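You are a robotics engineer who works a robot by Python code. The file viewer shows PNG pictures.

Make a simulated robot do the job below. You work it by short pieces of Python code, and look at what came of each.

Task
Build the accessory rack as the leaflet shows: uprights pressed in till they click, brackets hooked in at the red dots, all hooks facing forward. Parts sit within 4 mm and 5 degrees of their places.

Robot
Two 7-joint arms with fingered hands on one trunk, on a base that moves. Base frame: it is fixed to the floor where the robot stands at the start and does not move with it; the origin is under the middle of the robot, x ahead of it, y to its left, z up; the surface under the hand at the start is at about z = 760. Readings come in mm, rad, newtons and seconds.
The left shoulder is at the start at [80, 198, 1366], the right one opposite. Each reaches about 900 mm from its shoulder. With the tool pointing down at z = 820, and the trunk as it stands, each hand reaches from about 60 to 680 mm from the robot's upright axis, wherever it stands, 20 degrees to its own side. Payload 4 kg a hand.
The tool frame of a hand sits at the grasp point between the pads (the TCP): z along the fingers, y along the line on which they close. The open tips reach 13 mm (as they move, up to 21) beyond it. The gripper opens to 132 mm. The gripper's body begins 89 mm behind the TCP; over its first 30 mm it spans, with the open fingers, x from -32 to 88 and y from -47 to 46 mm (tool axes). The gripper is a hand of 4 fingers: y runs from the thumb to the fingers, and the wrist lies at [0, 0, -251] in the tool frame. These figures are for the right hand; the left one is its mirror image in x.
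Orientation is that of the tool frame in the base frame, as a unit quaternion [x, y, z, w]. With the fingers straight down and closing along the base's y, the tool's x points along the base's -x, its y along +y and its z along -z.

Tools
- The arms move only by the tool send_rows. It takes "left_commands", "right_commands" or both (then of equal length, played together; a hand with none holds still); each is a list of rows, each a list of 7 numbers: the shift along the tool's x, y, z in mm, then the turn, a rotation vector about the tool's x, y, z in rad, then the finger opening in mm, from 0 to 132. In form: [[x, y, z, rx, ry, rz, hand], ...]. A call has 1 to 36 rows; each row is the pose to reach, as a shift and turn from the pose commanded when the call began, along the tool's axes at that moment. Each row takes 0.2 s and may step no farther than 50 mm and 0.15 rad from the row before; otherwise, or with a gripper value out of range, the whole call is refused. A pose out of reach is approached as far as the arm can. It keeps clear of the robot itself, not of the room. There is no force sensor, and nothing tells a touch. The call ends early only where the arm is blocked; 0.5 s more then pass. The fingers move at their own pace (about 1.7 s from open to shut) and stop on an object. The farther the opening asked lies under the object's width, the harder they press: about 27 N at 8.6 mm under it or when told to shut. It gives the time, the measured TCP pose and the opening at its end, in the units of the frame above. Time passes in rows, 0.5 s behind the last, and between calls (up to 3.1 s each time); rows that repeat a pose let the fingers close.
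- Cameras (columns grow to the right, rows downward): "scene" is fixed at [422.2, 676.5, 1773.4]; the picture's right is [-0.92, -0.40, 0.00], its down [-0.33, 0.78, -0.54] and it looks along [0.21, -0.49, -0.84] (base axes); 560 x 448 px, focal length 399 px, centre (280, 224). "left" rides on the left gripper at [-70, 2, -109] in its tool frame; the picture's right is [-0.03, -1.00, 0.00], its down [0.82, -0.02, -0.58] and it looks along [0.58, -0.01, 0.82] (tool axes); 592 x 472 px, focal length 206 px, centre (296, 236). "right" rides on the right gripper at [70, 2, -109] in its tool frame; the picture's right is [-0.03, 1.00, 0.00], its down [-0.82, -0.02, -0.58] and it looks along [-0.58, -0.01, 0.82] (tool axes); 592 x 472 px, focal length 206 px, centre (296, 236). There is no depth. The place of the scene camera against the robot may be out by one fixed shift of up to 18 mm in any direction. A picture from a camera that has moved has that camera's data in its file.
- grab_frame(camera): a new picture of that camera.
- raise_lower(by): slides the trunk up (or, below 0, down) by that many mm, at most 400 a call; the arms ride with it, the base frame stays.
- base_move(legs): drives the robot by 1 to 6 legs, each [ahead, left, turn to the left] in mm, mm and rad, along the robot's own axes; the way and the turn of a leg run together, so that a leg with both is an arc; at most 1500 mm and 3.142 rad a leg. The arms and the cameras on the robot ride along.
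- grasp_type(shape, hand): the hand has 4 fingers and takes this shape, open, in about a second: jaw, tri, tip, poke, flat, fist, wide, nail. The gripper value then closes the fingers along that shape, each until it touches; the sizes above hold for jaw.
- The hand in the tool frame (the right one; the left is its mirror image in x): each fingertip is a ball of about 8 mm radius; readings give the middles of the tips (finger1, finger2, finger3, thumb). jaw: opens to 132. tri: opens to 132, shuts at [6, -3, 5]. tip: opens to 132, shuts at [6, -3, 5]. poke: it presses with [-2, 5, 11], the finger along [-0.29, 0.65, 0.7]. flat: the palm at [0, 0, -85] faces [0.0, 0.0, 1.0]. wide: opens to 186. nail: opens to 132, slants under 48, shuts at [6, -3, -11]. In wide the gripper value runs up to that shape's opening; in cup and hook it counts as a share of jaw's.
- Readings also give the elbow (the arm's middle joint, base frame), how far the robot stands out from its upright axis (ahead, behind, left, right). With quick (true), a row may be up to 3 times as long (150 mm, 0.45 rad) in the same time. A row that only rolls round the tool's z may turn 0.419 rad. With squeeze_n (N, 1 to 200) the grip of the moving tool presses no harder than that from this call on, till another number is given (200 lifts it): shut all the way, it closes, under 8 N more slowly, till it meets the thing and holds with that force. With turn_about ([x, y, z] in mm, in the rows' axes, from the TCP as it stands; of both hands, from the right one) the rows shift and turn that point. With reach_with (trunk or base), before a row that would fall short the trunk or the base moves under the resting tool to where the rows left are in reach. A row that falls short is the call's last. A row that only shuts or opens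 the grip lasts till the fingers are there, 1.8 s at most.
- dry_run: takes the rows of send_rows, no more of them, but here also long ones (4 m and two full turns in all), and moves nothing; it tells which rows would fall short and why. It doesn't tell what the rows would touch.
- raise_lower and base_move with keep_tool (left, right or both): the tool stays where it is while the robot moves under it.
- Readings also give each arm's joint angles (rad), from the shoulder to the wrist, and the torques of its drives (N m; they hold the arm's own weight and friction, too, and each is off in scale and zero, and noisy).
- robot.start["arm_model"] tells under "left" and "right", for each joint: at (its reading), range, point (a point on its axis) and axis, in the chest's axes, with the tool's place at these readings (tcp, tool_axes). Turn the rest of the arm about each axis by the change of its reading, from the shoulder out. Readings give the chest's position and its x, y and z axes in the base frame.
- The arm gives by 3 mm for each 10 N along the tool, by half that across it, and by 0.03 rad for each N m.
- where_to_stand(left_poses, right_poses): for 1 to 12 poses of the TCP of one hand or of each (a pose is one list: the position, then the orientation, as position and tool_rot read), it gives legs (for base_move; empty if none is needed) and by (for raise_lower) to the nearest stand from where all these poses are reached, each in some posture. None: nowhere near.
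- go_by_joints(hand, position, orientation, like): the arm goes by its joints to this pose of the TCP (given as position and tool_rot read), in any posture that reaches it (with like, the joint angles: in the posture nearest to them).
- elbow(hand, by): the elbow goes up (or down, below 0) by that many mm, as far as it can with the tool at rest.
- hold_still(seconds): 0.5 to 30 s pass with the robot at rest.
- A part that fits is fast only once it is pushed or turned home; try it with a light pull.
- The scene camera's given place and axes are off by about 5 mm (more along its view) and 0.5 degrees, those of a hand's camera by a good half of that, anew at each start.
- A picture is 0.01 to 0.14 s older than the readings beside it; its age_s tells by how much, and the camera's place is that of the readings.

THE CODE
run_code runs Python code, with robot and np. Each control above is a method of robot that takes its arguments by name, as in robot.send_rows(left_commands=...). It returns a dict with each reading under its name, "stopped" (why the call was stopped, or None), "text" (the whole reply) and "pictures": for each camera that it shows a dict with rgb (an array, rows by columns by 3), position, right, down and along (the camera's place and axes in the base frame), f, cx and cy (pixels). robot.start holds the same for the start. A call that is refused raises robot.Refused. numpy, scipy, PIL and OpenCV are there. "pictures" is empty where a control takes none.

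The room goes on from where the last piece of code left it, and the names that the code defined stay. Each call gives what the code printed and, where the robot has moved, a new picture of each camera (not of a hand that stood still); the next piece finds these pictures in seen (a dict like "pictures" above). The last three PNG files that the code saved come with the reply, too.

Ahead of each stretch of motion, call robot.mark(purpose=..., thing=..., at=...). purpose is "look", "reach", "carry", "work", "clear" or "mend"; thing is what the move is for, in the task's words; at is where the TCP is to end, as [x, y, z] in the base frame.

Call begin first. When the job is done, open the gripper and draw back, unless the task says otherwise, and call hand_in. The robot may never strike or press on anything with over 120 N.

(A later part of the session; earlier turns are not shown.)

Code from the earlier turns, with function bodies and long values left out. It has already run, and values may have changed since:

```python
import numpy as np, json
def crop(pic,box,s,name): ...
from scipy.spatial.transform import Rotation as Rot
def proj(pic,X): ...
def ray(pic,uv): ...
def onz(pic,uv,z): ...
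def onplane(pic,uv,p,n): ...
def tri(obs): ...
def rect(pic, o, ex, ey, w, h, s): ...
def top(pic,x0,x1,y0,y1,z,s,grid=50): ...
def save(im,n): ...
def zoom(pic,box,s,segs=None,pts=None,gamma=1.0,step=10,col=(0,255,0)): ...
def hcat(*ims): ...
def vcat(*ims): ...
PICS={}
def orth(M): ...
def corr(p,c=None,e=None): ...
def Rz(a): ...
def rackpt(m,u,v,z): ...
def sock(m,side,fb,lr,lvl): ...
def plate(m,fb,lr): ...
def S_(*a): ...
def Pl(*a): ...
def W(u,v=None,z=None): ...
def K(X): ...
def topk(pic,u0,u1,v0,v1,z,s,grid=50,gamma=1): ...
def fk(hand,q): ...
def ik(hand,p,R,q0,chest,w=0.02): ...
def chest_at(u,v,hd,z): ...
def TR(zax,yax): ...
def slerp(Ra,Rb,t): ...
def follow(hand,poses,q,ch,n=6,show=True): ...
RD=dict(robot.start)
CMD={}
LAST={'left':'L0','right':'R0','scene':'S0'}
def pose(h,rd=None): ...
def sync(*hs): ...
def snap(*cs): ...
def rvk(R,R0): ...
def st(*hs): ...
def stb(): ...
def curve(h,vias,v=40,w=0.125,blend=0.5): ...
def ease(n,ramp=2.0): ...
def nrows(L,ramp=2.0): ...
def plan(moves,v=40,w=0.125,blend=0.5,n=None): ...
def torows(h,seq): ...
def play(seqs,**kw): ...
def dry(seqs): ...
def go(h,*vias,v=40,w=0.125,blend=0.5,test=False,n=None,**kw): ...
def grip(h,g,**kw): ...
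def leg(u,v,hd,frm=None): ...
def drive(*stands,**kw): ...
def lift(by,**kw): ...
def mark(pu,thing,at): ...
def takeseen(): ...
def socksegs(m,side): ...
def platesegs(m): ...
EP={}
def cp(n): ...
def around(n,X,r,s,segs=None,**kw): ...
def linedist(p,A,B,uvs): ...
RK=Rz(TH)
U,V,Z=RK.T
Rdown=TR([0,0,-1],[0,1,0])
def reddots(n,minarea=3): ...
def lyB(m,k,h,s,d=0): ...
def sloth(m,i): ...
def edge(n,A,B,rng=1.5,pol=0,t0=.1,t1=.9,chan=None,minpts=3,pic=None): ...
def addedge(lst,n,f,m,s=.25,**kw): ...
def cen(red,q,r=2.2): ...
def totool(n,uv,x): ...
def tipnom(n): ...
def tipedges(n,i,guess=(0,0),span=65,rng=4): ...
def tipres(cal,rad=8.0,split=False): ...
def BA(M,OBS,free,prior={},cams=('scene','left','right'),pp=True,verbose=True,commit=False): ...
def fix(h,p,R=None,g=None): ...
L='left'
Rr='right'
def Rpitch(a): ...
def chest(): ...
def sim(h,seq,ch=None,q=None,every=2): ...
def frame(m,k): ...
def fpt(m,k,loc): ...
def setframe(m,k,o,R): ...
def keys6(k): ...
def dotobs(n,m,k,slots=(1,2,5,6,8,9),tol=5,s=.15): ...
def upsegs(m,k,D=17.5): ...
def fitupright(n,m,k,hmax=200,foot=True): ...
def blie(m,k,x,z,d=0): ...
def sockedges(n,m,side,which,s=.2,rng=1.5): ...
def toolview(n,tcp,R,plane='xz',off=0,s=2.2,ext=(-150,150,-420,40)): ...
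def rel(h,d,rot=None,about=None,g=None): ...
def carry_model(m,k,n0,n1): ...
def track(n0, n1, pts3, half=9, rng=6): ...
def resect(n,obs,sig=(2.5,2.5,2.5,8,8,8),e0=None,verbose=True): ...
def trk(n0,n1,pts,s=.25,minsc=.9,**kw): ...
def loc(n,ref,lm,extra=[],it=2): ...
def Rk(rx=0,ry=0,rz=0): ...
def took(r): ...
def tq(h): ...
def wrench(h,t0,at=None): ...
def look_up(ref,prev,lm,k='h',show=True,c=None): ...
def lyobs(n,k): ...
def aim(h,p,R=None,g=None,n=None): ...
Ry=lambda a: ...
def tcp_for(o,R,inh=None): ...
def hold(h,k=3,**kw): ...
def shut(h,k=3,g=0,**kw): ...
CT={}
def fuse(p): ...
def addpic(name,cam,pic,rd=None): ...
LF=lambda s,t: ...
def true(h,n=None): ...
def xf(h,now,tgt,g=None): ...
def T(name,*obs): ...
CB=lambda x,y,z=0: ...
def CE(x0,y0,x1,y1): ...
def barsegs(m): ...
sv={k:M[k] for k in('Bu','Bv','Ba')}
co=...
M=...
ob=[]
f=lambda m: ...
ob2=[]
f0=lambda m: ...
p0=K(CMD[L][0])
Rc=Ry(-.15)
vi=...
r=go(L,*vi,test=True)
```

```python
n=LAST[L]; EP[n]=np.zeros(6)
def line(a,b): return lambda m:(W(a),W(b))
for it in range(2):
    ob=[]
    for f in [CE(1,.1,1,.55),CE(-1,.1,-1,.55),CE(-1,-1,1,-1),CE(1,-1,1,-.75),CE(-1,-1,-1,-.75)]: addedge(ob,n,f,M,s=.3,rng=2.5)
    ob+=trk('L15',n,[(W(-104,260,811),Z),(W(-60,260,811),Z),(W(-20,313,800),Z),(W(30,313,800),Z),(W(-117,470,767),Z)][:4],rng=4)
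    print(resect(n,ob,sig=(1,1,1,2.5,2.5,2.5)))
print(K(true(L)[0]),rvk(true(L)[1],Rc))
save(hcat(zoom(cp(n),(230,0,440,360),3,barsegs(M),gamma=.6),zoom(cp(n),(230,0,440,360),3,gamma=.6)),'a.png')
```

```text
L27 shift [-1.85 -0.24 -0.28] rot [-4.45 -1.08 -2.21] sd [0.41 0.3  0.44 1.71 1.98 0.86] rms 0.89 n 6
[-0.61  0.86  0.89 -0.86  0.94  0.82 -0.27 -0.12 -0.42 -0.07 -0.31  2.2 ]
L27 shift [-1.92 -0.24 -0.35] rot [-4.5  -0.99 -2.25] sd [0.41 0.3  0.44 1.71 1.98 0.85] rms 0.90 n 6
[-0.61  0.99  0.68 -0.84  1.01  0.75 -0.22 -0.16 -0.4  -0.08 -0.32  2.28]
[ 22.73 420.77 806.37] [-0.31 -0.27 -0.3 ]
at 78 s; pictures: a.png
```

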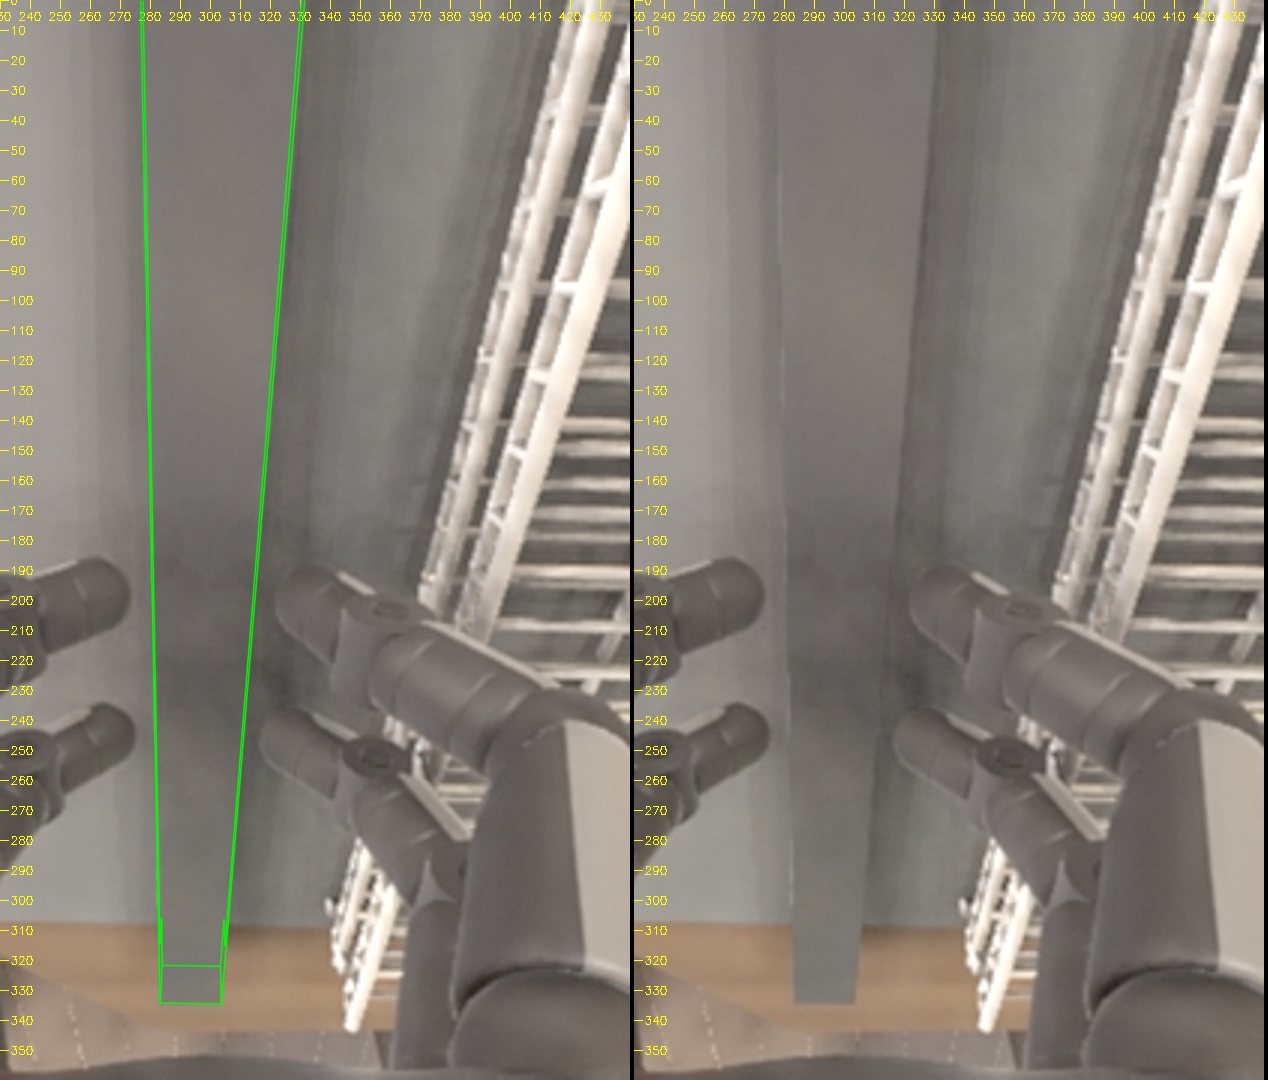

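```python
t0=tq(L)
go(L,aim(L,W(23.7,421.5,785.0),Rc),v=6); snap(L); st(L); n=LAST[L]; EP[n]=EP['L27'].copy(); print(wrench(L,t0))
for it in range(2):
    ob=[]
    for f in [CE(1,.15,1,.5),CE(-1,.15,-1,.5),CE(-1,-1,1,-1),CE(1,-1,1,-.75),CE(-1,-1,-1,-.75)]: addedge(ob,n,f,M,s=.3,rng=2.5)
    ob+=trk('L27',n,[(W(-104,260,811),Z),(W(-60,260,811),Z),(W(0,313,800),Z),(W(50,313,800),Z),(W(-117,460,767),Z)][:4],rng=4)
    print(resect(n,ob,e0=EP['L27']*.5,sig=(1,1,1,2.5,2.5,2.5)))
print(K(true(L)[0]),rvk(true(L)[1],Rc))
save(hcat(zoom(cp(n),(230,0,440,360),3,barsegs(M),gamma=.6),zoom(cp(n),(230,0,440,360),3,gamma=.6)),'a.png')
```

```text
left at [ 24.62 421.55 784.5 ] -cmd [-0.35 -1.18 -0.13] rot-cmd [-0.15  0.11 -0.15] w 30.3 q [ 0.37  0.5   0.37  0.75  2.49  1.98 -2.59]
(array([ 1.36, -0.4 , -0.6 ]), array([-0.16,  0.25,  0.  ]))
L28 shift [-2.65  0.01 -0.71] rot [-2.18 -0.39 -3.25] sd [0.22 0.19 0.24 1.43 1.31 0.82] rms 1.11 n 7
[ 0.5   0.89 -1.79 -0.28  1.4  -0.8  -0.84 -0.74  1.46  2.34  0.31 -0.69  0.08  0.85]
L28 shift [-2.48 -0.01 -0.68] rot [-2.01 -0.23 -3.25] sd [0.22 0.19 0.24 1.43 1.31 0.82] rms 1.11 n 7
[ 0.49  0.92 -1.86 -0.29  1.28 -0.86 -0.85 -0.78  1.48  2.37  0.25 -0.67  0.1   0.76]
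[ 22.23 421.63 784.51] [ 0.08  0.26 -0.1 ]
at 80 s; pictures: scene, left, a.png
```

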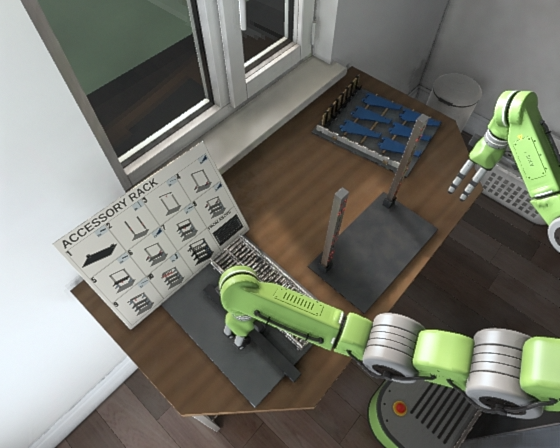

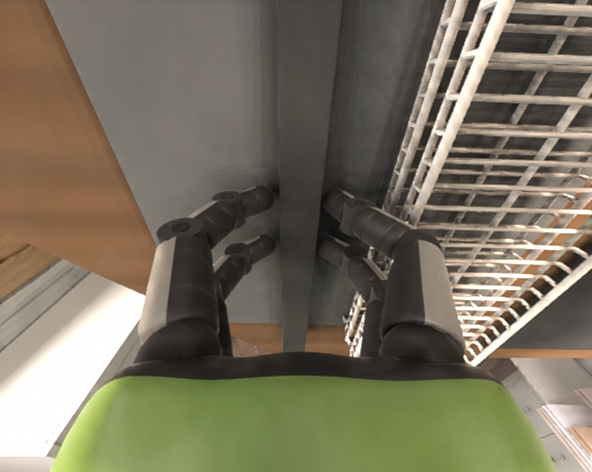

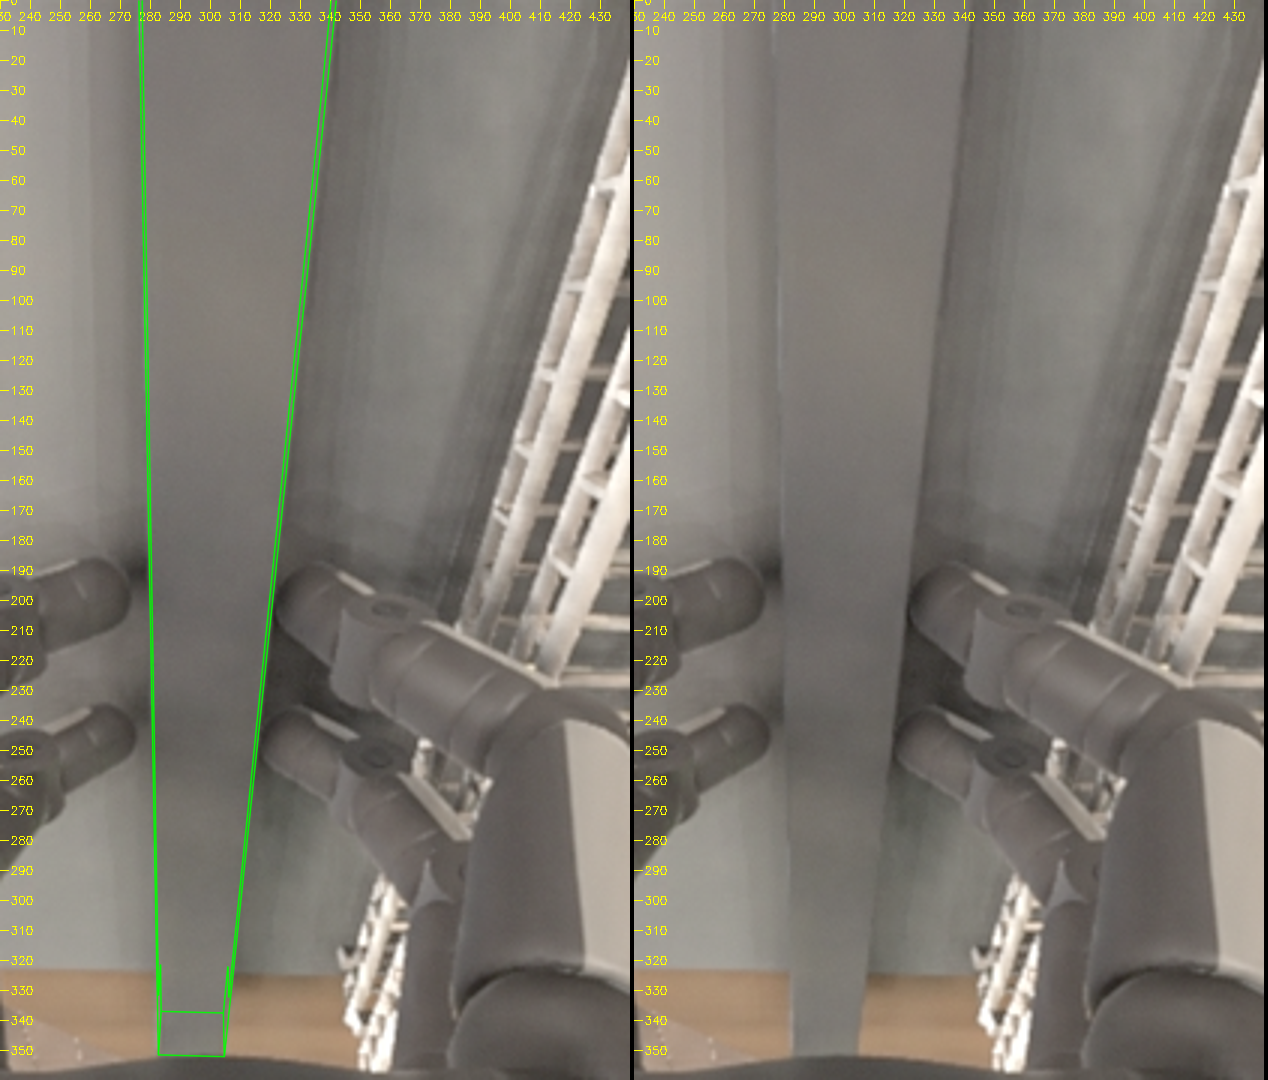

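```python
shut(L); snap(L); print(RD['left_fingertips'],RD['left_gripper_width'])
mark('carry','top bar',W(2,0,1122))
go(L,rel(L,[0,3,30]),v=8); snap(L); st(L); print(RD['left_fingertips'])
n=LAST[L]; EP[n]=np.zeros(6); EP['L29']=EP['L28'].copy(); M0=dict(M); carry_model(M,'c','L29',n)
save(hcat(zoom(cp(n),(230,0,400,360),4,barsegs(M),gamma=.6),zoom(cp(n),(230,0,400,360),4,gamma=.6)),'a.png')
```

```text
[[-19.0, 10.9, 5.0], [18.3, 10.0, 5.1], [18.7, -10.7, 4.4], [-20.5, -15.5, 6.1]] 11.5
left at [ 26.46 425.84 812.8 ] -cmd [ 1.49  0.11 -1.83] rot-cmd [-0.01  0.02 -0.15] w 7.7 q [ 0.38  0.47  0.45  0.77  2.43  2.09 -2.65]
[[-17.9, -0.9, -0.2], [17.7, 2.9, 2.1], [17.7, -4.9, 1.9], [-19.4, -7.2, 2.6]]
at 83 s; pictures: scene, left, a.png
```

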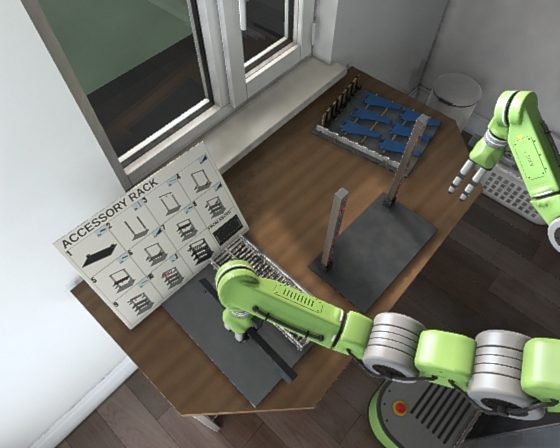

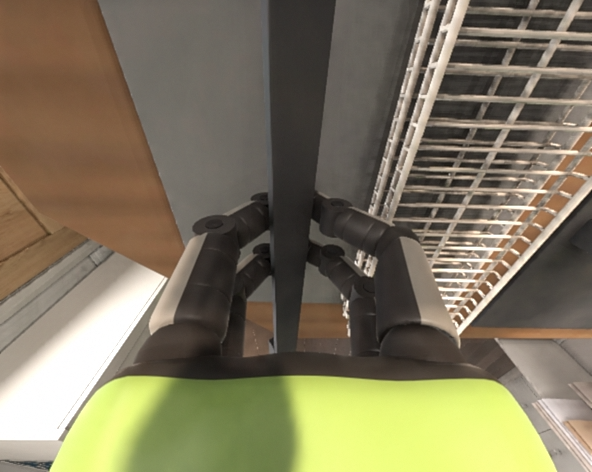

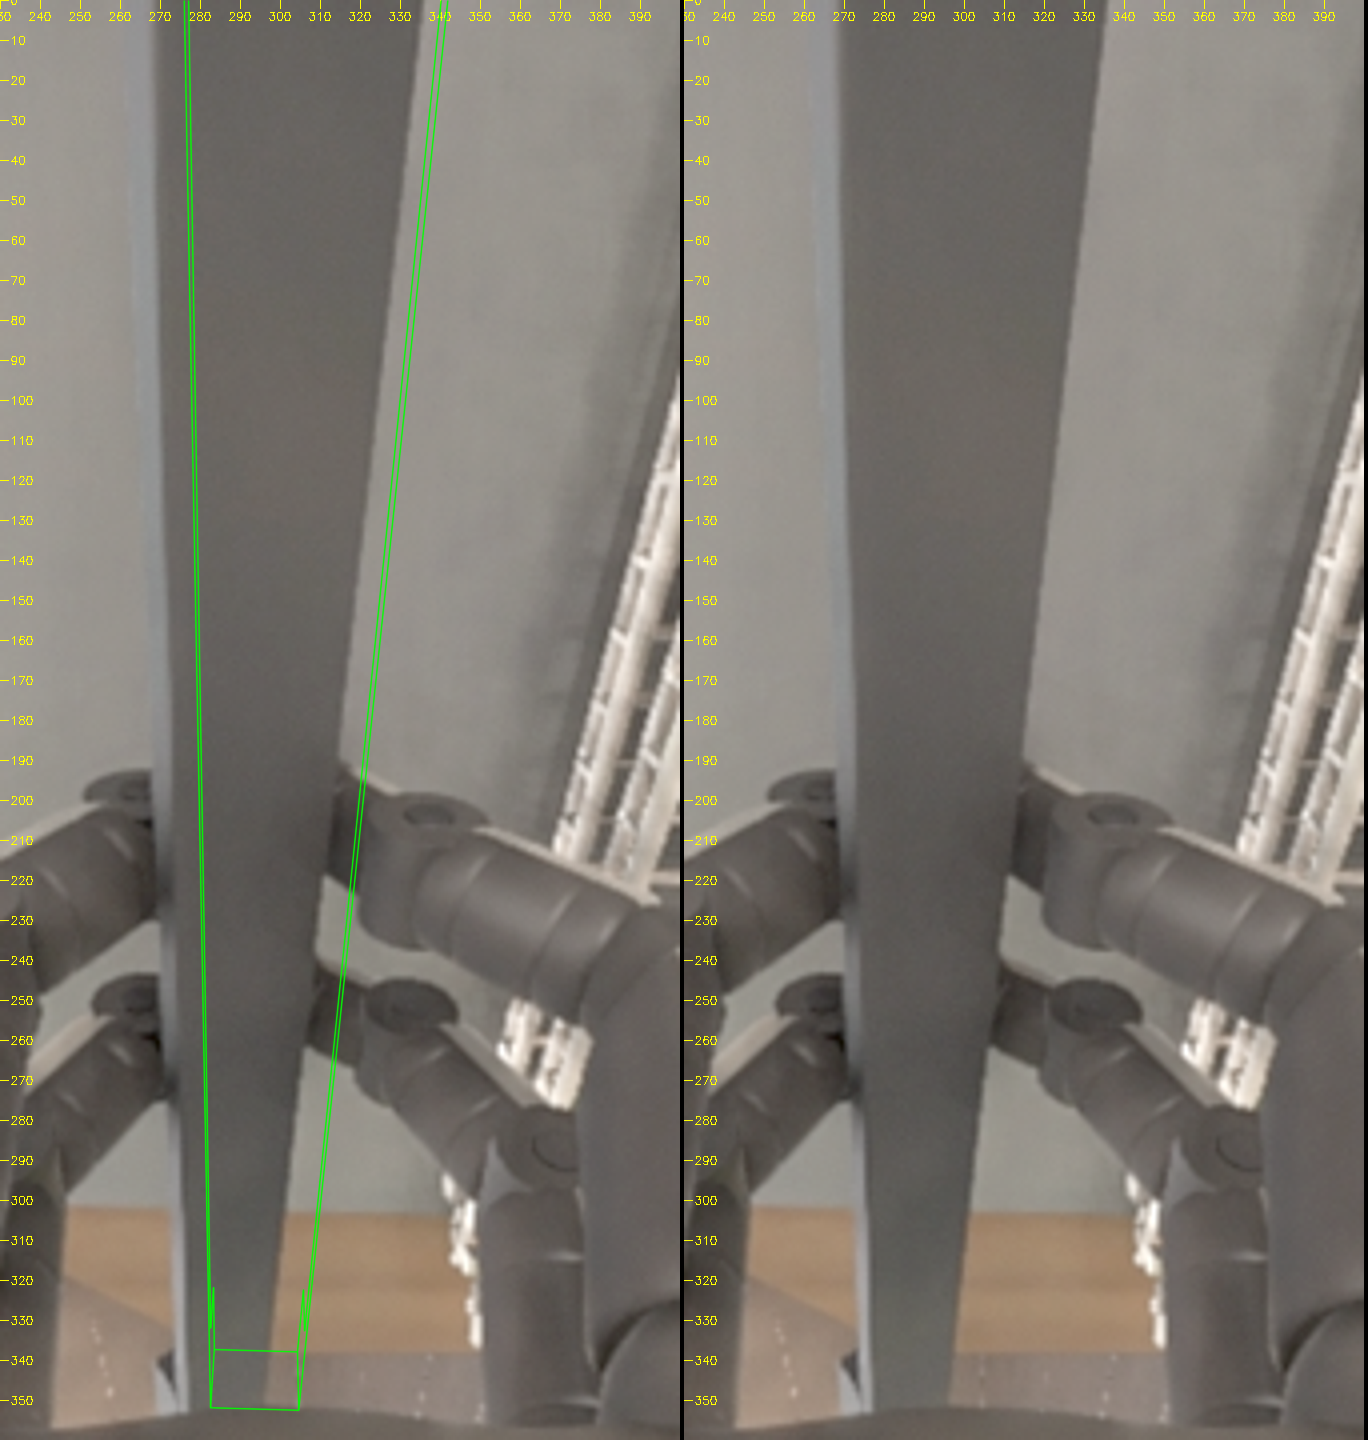

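```python
save(hcat(*[zoom(cp(n),(235,150,375,300),4,gamma=.55) for n in['L28','L29','L30']]),'a.png')
snap('scene'); n=LAST['scene']
save(hcat(around(n,W(-125,425,810),(22,22),14,gamma=.55),around(n,W(175,425,810),(22,22),14,gamma=.55)),'b.png')
save(zoom(cp('L30'),(255,300,315,360),14,gamma=.6),'c.png')
```

```text
at 83 s; pictures: a.png, b.png, c.png
```

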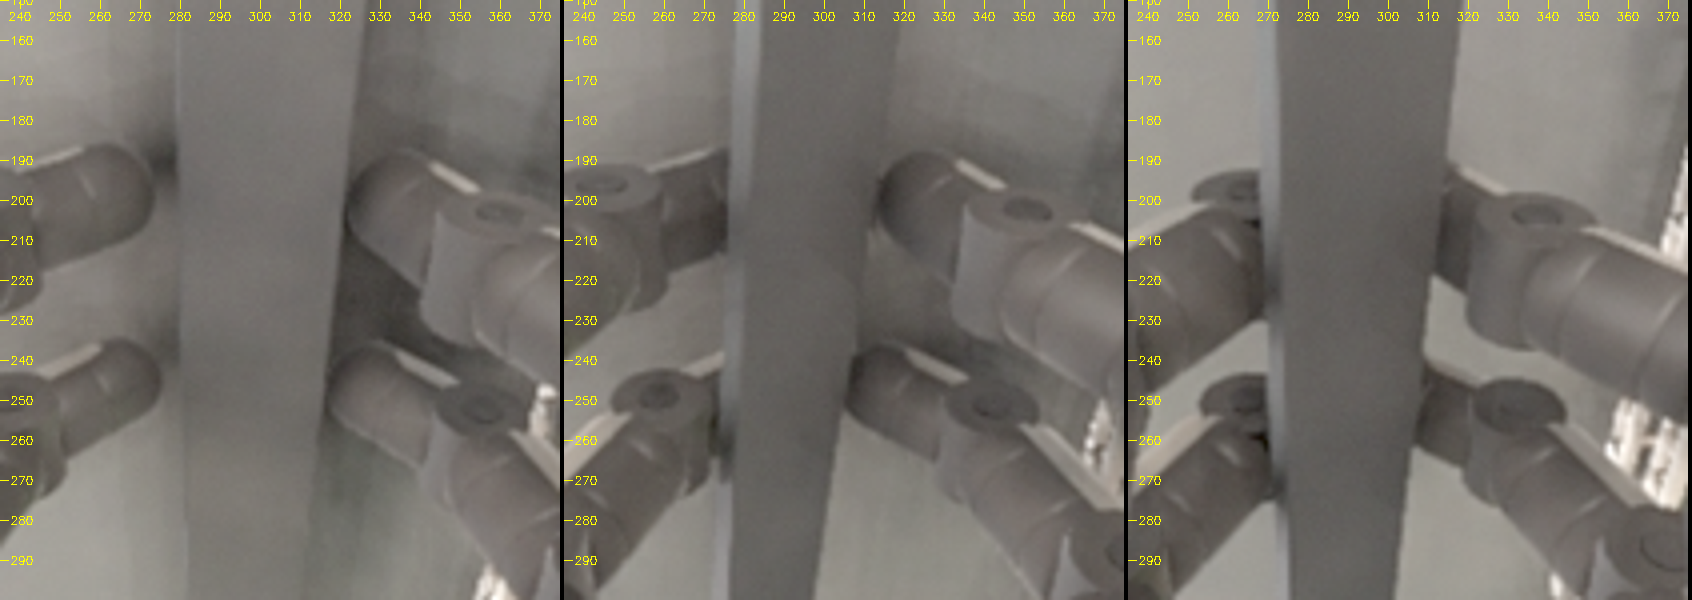

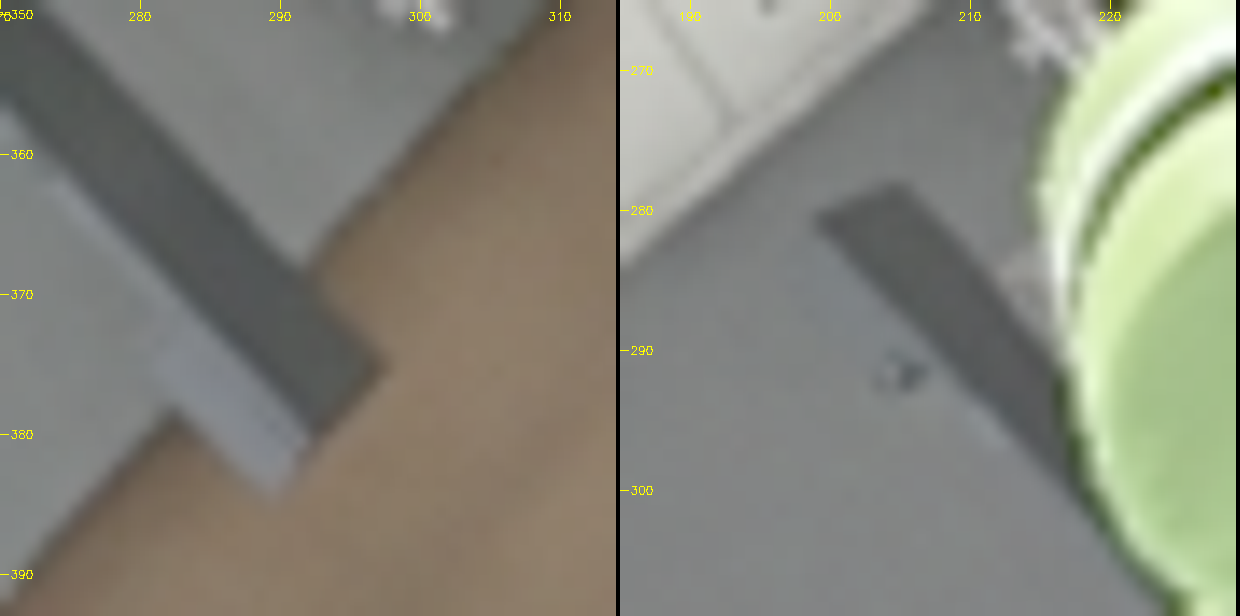

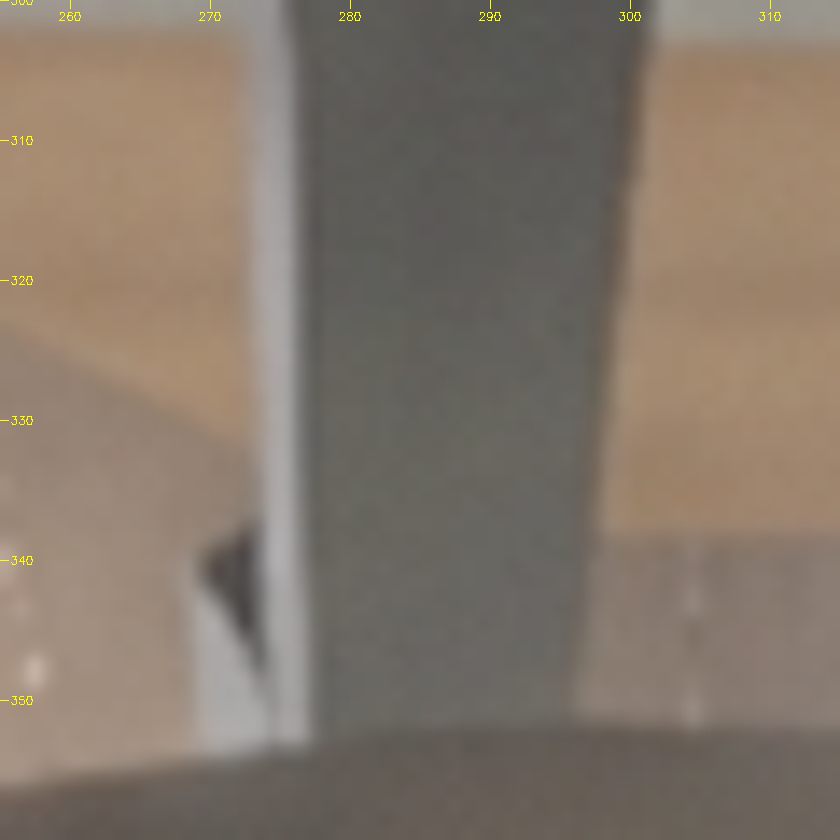

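```python
mark('mend','top bar',W(45,436,786))
EP[LAST[L]]=np.zeros(6)
go(L,aim(L,W(45,436,800),Rc),aim(L,W(45,436,782),Rc),v=8); grip(L,34); go(L,rel(L,[0,0,5]),v=5); snap(L,'scene'); st(L); print(RD['left_fingertips'])
n=LAST[L]; EP[n]=np.zeros(6)
save(hcat(topk(cp(n),-160,160,380,490,783.2,4,grid=10,gamma=.7),topk(cp(LAST['scene']),-160,260,380,490,783.2,3,grid=10,gamma=.7)),'a.png')
```

```text
left at [ 44.62 434.7  787.6 ] -cmd [ 0.61 -1.48 -0.1 ] rot-cmd [-0.01 -0.2  -0.15] w 32.0 q [ 0.38  0.63  0.28  0.65  2.53  1.89 -2.56]
[[-18.2, 25.0, 4.7], [17.7, 25.9, 6.2], [17.7, -23.5, 4.5], [-19.0, -24.4, 5.7]]
at 87 s; pictures: scene, left, a.png
```

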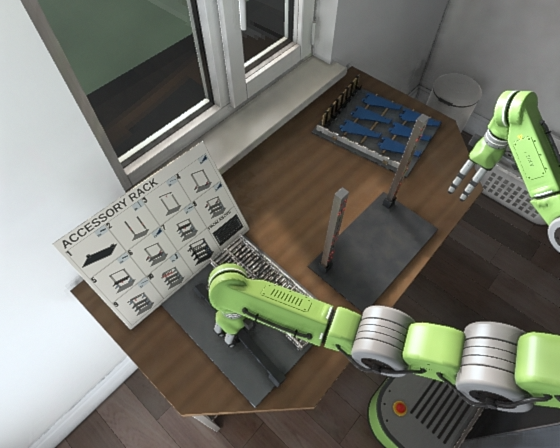

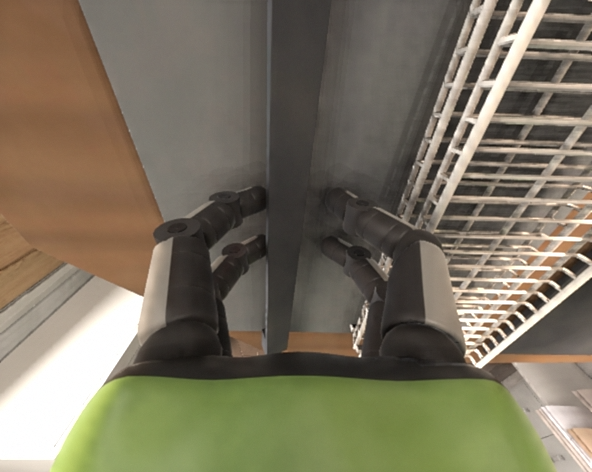

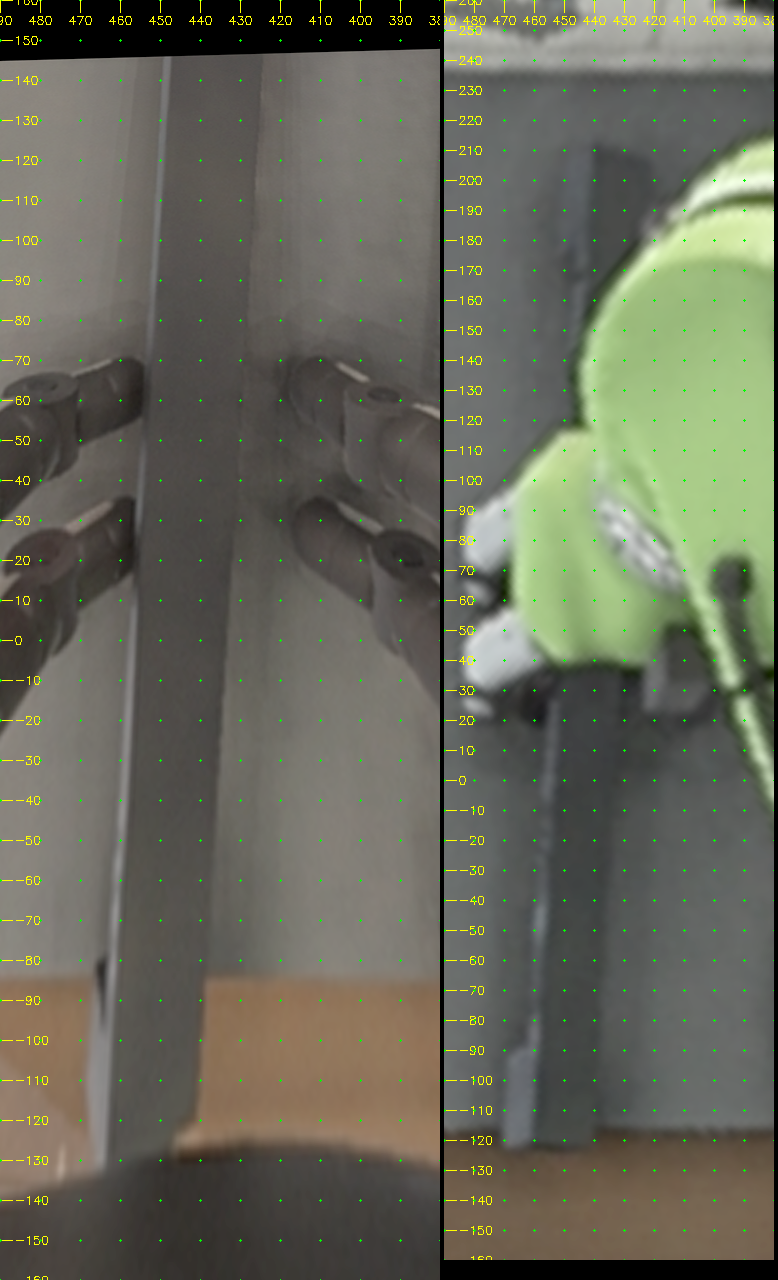

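```python
go(L,aim(L,W(45,448.5,786.5),Ry(-3.3)),v=4,w=.02); snap(L,'scene'); st(L); print(RD['left_fingertips'])
n=LAST[L]; EP[n]=np.zeros(6)
save(hcat(topk(cp(n),-160,160,400,510,783.2,4,grid=10,gamma=.7),topk(cp(LAST['scene']),-160,260,400,510,783.2,3,grid=10,gamma=.7)),'a.png')
```

```text
left at [ 44.68 450.58 785.6 ] -cmd [-0.2   0.35 -0.14] rot-cmd [-0.09  0.16  0.1 ] w 33.0 q [ 0.41  0.7   0.23  0.59  2.56  1.85 -2.61]
[[-18.2, 25.0, 4.7], [18.9, 25.5, 4.9], [17.7, -25.5, 4.8], [-19.0, -24.4, 5.7]]
at 89 s; pictures: scene, left, a.png
```

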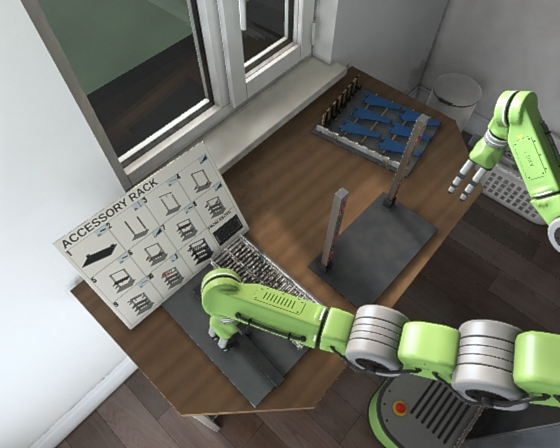

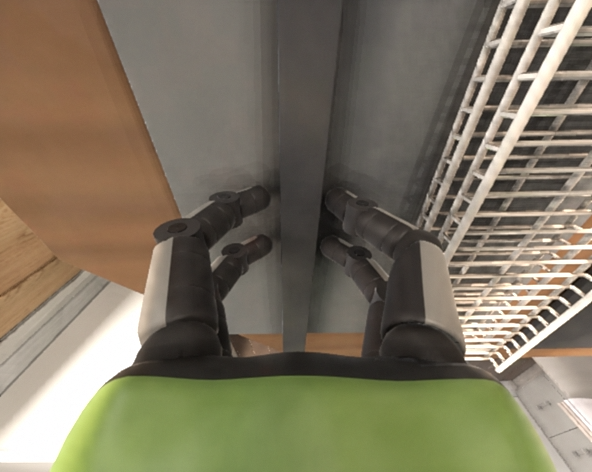

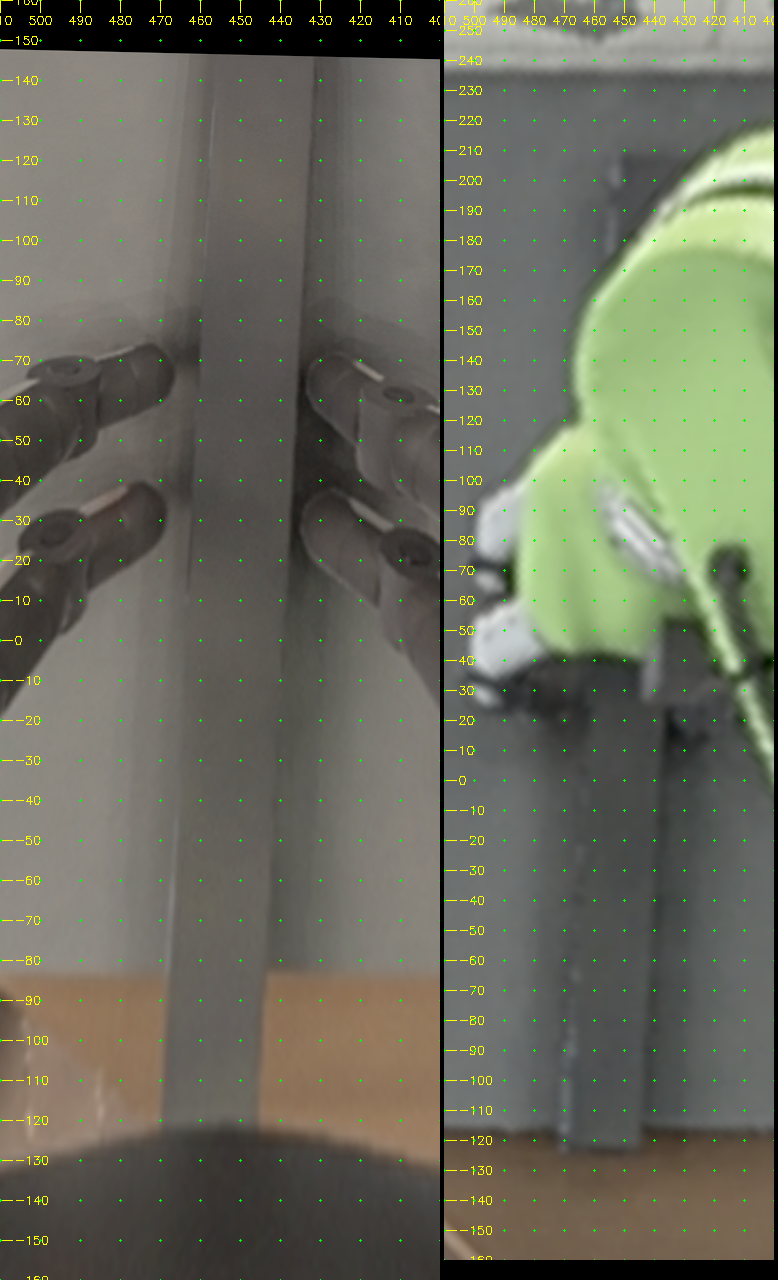

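```python
def edges_tool(n,xs,y0,y1,z,rng=3):
    tcp,R=true(L,n); out=[]
    for y in(y0,y1):
        e=edge(n,tcp+R@[xs[0],y,z],tcp+R@[xs[1],y,z],rng=rng,t0=0,t1=1)
        out.append([ (R.T@(onplane(cp(n),q,tcp+R[:,2]*z,R[:,2])-tcp))[:2] for q in e])
    out=np.array(out); return out, out[0,:,1]-out[1,:,1]
for n,c in [('L28',-1.3),(LAST[L],-1.5)]:
    print(n,*edges_tool(n,(-95,-35),c+12.2,c-12.2,1.3)); print(*edges_tool(n,(60,150),c+12.2,c-12.2,1.3))
```

```text
L28 [[[-88.44  10.85]
  [-47.38  11.18]]

 [[-88.39 -13.68]
  [-47.16 -13.62]]] [24.53 24.8 ]
[[[ 70.42  11.  ]
  [132.47  10.09]]

 [[ 70.58 -13.37]
  [132.14 -13.52]]] [24.37 23.61]
L32 [[[-88.43  10.77]
  [-47.39  10.76]]

 [[-88.4  -13.7 ]
  [-47.17 -13.7 ]]] [24.46 24.46]
[[[ 70.56   9.71]
  [132.2    9.91]]

 [[ 70.52 -13.08]
  [132.13 -13.69]]] [22.79 23.6 ]
at 89 s; pictures: none, as the robot has not moved
```

```python
shut(L,k=2,squeeze_n=7); snap(L); print(RD['left_fingertips'],RD['left_gripper_width'],RD['time_s']); n1=LAST[L]
if RD['left_gripper_width']>21:
    mark('carry','top bar',W(2,0,1122)); t0=tq(L)
    go(L,rel(L,[0,0,28]),v=8); snap(L); st(L); print(RD['left_fingertips'],wrench(L,t0))
save(hcat(*[zoom(cp(n),(235,100,375,360),4,gamma=.55) for n in['L32',n1,LAST[L]]]),'a.png')
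```

```text
[[-18.0, 19.1, 5.4], [18.2, 19.5, 4.8], [18.2, -17.3, 5.1], [-19.3, -17.9, 5.2]] 21.9 90.2
left at [ 45.62 450.07 814.8 ] -cmd [ 0.73 -0.16  1.06] rot-cmd [-0.12  0.38  0.1 ] w 21.8 q [ 0.4   0.65  0.33  0.64  2.49  1.97 -2.67]
[[-18.0, 19.1, 5.4], [18.2, 19.5, 4.8], [18.2, -17.3, 5.1], [-19.3, -17.9, 5.2]] (array([-1.45,  0.03,  2.06]), array([ 0.01, -0.07, -0.05]))
at 92 s; pictures: scene, left, a.png
```

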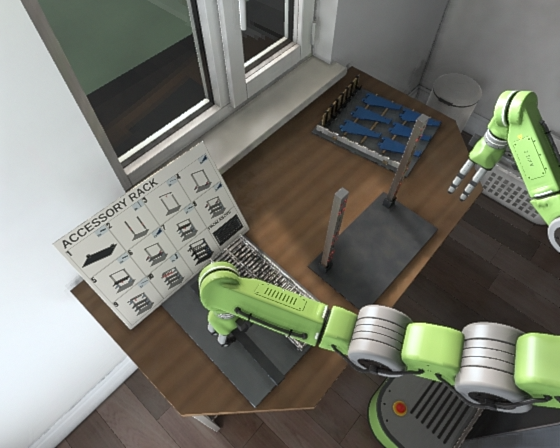

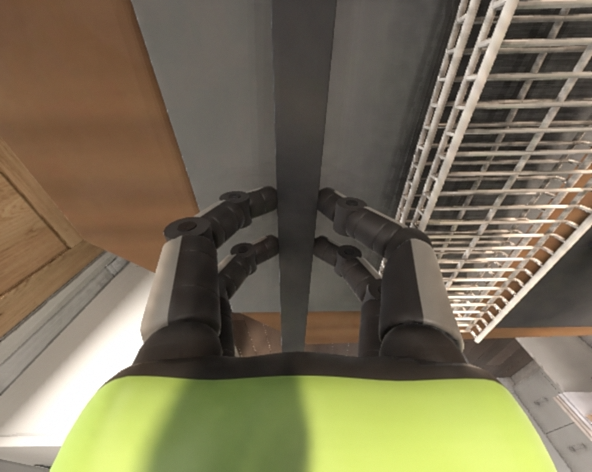

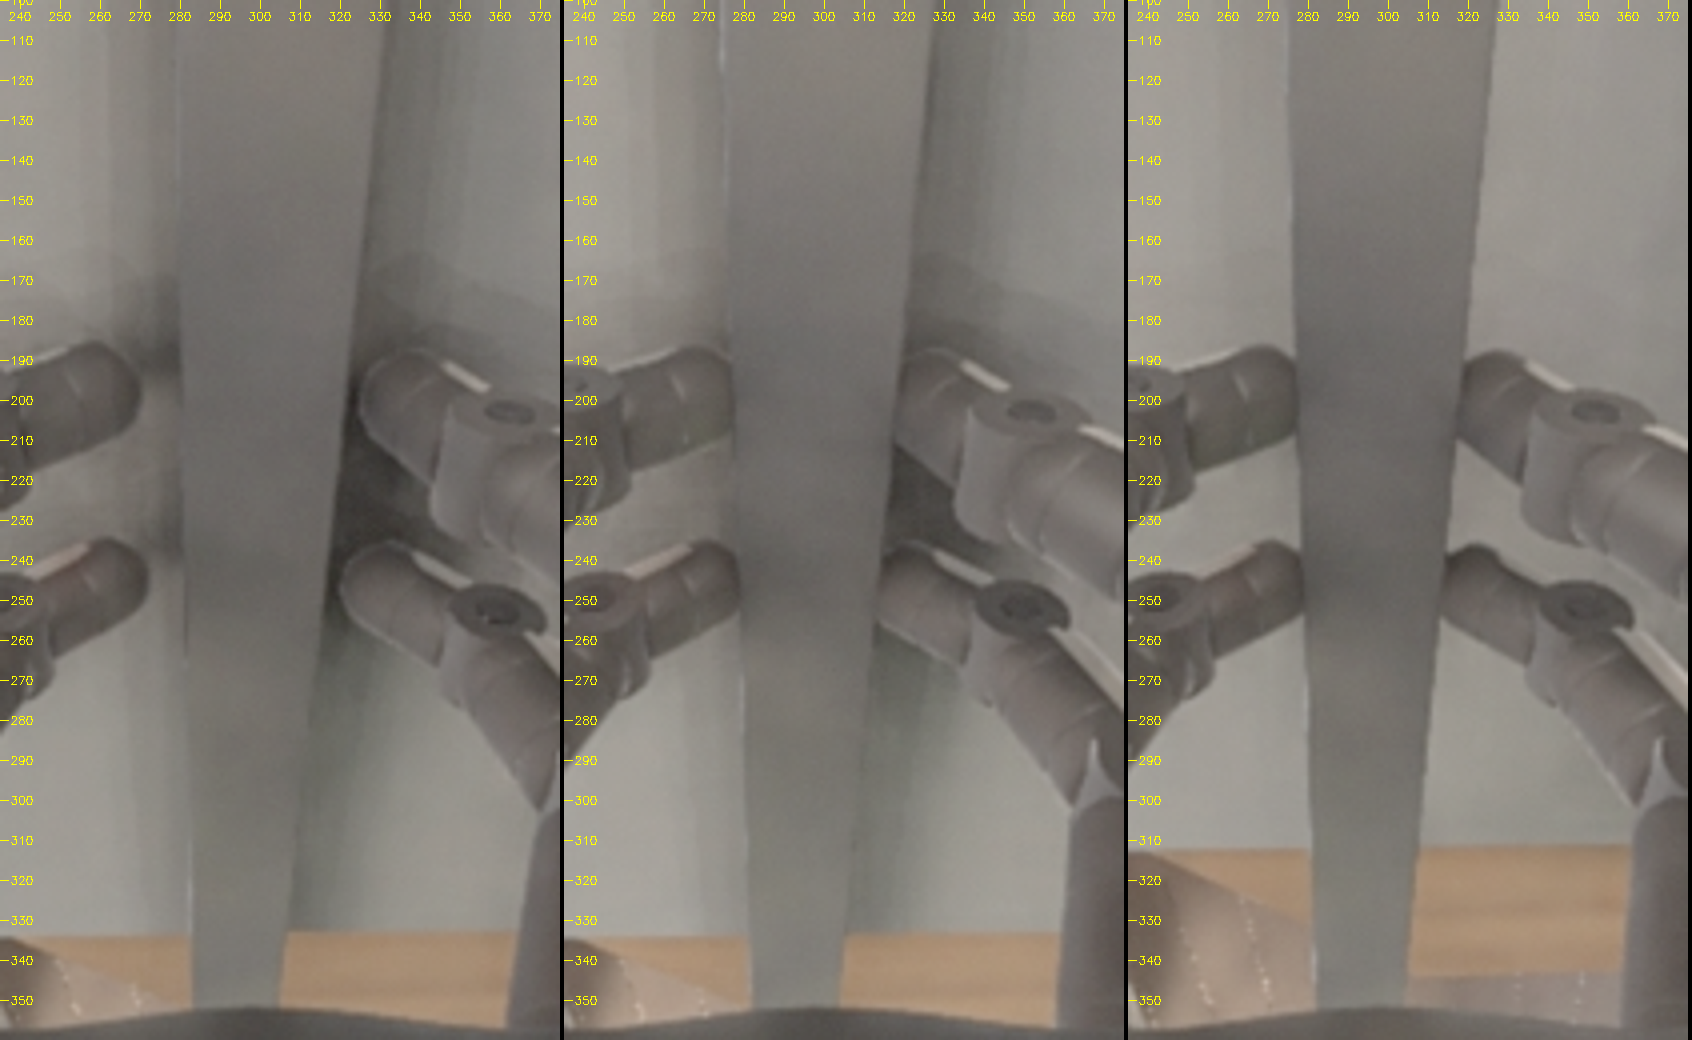

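```python
n=LAST[L]; EP[n]=np.zeros(6); print(*edges_tool(n,(-95,-35),12.4,-12,2.2)); print(*edges_tool(n,(60,150),12.4,-12,2.2))
# bar ends when it lay flat (S10) and hand (L33) against the tray edge seen in L28
print([k for k in PICS if k[0]=='S'])
s='S10'; setframe(M,'c',W(43.5,448.9,783.2),RK@Rz(np.radians(-93)))
for f in [CE(-1,-1,1,-1),CE(-1,1,0,1)]:
    e=edge(s,*f(M),rng=2,t0=.15,t1=.85); print(None if e is None else [K(onz(cp(s),q,783.2)) for q in e])
for n in ['L27','L28','L32','L33','L34']:
    EP.setdefault(n,np.zeros(6)); e=edge(n,W(-116,470,767),W(-116,520,767),rng=5); print(n,[K(onz(cp(n),q,767))[0].round(1) for q in e],K(true(L,n)[0]))
Rbar=Ry(90); chH=chest_at(-558.4,31.2,-.2,1431)
q=sim(L,plan({L:[(W(45,445,880),Ry(5)),(W(20,400,1025),Rbar)]})[L],every=4)
follow(L,[(W(20,400,1161),Rbar),(W(10,200,1161),Rbar),(W(2,0,1161),Rbar),(W(2,0,1123),Rbar)],q,chH)
Robs=TR([np.cos(.44),np.sin(.44),0],[-np.sin(.44),np.cos(.44),0])
follow(Rr,[(W(-144,-297,1023),Rdown),(W(-110,-175,1150),Robs)],np.array(RD['right_joint angles']),chH,n=10);
```

```text
[[[-88.39  12.92]
  [-47.33  12.72]]

 [[-88.39 -11.81]
  [-47.06 -12.02]]] [24.73 24.74]
[[[ 70.59  12.11]
  [132.12  11.35]]

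 [[ 70.68 -12.51]
  [132.31 -12.88]]] [24.62 24.23]
['S0', 'S1', 'S2', 'S3', 'S4', 'S5', 'S6', 'S7', 'S8', 'S9', 'S10']
[array([-121.5 ,  463.75,  783.2 ]), array([-122.08,  452.61,  783.2 ])]
[array([208.76, 449.5 , 783.2 ]), array([208.47, 444.09, 783.2 ])]
L27 [np.float64(-112.2), np.float64(-112.1)] [ 22.73 420.77 806.37]
L28 [np.float64(-113.0), np.float64(-112.8)] [ 22.23 421.63 784.51]
L32 [np.float64(-112.4), np.float64(-112.0)] [ 45.   450.68 785.99]
L33 [np.float64(-110.5), np.float64(-109.9)] [ 45.67 450.68 784.73]
L34 [np.float64(-112.4), np.float64(-112.0)] [ 45.31 449.19 814.53]
1 [ 45. 449. 829.] [ 0.4   0.62  0.37  0.66  2.46  2.03 -2.67] err 0.0 0.000
5 [ 40. 436. 909.] [ 0.38  0.54  0.59  0.74  2.25  2.38 -2.46] err 0.0 0.000
9 [ 32. 421. 957.] [ 0.36  0.49  0.73  0.77  2.05  2.63 -2.15] err 0.0 0.000
13 [  24.  407. 1004.] [ 0.34  0.44  0.94  0.67  1.84  2.86 -1.85] err 0.0 0.000
16 [  20.  400. 1025.] [ 0.33  0.42  1.1   0.54  1.84  2.86 -1.63] err 0.0 0.000
   [  20.  400. 1161.] [ 0.33  0.44  1.05  0.56  1.86  2.84 -1.61] err 0.0 0.000 elbow [-251.  307. 1302.]
   [  10.  200. 1161.] [-0.06  0.22  1.34  0.51  1.85  2.86 -1.24] err 0.0 0.000 elbow [-276.  217. 1301.]
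   [   2.    0. 1161.] [-0.44  0.47  1.    0.58  1.86  2.85 -0.84] err 0.0 0.000 elbow [-257.  123. 1301.]
   [   2.    0. 1123.] [-0.44  0.45  0.85  0.73  1.94  2.76 -0.76] err 0.0 0.000 elbow [-259.  124. 1270.]
   [-144. -297. 1023.] [ 0.37 -0.35  1.02  1.38  1.87  2.83 -0.07] err 0.0 0.000 elbow [-411. -193. 1165.]
   [-110. -175. 1150.] [ 0.5  -1.15  1.08  1.47  2.17 -1.03  3.  ] err 19.1 0.189 elbow [-595. -104. 1193.]
at 92 s; pictures: none, as the robot has not moved
```

```python
def tooldir(az,pitch,roll=0):
    # az: heading from +u toward +v, pitch: 0 down .. 90 level; roll about the tool's z
    return Rz(np.radians(az))@Rpitch(pitch)@Rz(np.radians(roll))
def campic(h,p,R):
    t,Rm=CT[h]; Rc_=R@Rm; return dict(position=p+R@t,right=Rc_[:,0],down=Rc_[:,1],along=Rc_[:,2],f=205.9,cx=296,cy=236)
qR=np.array(RD['right_joint angles'])
for pos,az,pi,ro in [((-90,-200,1140),25,75,0),((-70,-230,1130),40,70,0),((-60,-240,1130),45,70,0),((-70,-220,1120),40,60,0),((-80,-200,1100),30,60,0),((-90,-180,1100),20,70,-30),((-90,-180,1110),20,80,-60),((-80,-200,1120),30,80,-90)]:
    R=tooldir(az,pi,ro); print(pos,az,pi,ro,proj(campic(Rr,W(pos),R),W(np.array([[-7,-150,1115],[-7,150,1115],[-7,-150,1050]]))).round().tolist(),K(campic(Rr,W(pos),R)['position']).round())
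    q=follow(Rr,[(W(-144,-297,1023),Rdown),(W(pos),R)],qR,chH,n=12,show=False)[-1]; follow(Rr,[(W(pos),R)],q,chH)
```

```text
(-90, -200, 1140) 25 75 0 [[306.0, 175.0], [475.0, 165.0], [306.0, 100.0]] [-202. -250. 1101.]
   [ -90. -200. 1140.] [ 0.06 -0.41  0.08  2.57  2.86  1.35  0.96] err 36.9 0.421 elbow [-568. -161. 1107.]
(-70, -230, 1130) 40 70 0 [[316.0, 192.0], [425.0, 184.0], [316.0, 125.0]] [-168. -310. 1102.]
   [ -70. -230. 1130.] [ 0.67  0.35 -0.21  2.27  2.86  2.86 -0.5 ] err 26.1 0.396 elbow [-390. -238. 1112.]
(-60, -240, 1130) 45 70 0 [[321.0, 192.0], [413.0, 184.0], [321.0, 125.0]] [-150. -328. 1102.]
   [ -60. -240. 1130.] [ 0.66  0.4  -0.21  2.17  2.86  2.86 -0.59] err 18.6 0.387 elbow [-377. -247. 1118.]
(-70, -220, 1120) 40 60 0 [[309.0, 218.0], [420.0, 215.0], [308.0, 155.0]] [-170. -301. 1114.]
   [ -70. -220. 1120.] [ 0.59  0.31 -0.21  2.32  2.86  2.72 -0.35] err 17.8 0.264 elbow [-396. -223. 1108.]
(-80, -200, 1100) 30 60 0 [[304.0, 237.0], [449.0, 226.0], [303.0, 174.0]] [-193. -263. 1094.]
   [ -80. -200. 1100.] [ 0.4   0.11 -0.21  2.52  2.86  2.3   0.15] err 18.4 0.295 elbow [-445. -181. 1094.]
(-90, -180, 1100) 20 70 -30 [[276.0, 218.0], [407.0, 268.0], [304.0, 159.0]] [-194. -253. 1080.]
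   [ -90. -180. 1100.] [-0.04 -0.42 -0.15  2.57  2.86  1.01  0.66] err 28.1 0.306 elbow [-608. -171. 1117.]
(-90, -180, 1110) 20 80 -60 [[279.0, 189.0], [351.0, 283.0], [335.0, 151.0]] [-176. -275. 1093.]
   [ -90. -180. 1110.] [-0.09 -0.4  -0.44  2.57  2.86  0.37  0.56] err 32.5 0.319 elbow [-647. -180. 1138.]
(-80, -200, 1120) 30 80 -90 [[286.0, 185.0], [283.0, 269.0], [348.0, 179.0]] [-138. -314. 1137.]
   [ -80. -200. 1120.] [-0.08 -0.4  -0.36  2.57  2.86  0.5  -0.07] err 49.6 0.501 elbow [-635. -178. 1130.]
at 92 s; pictures: none, as the robot has not moved
```

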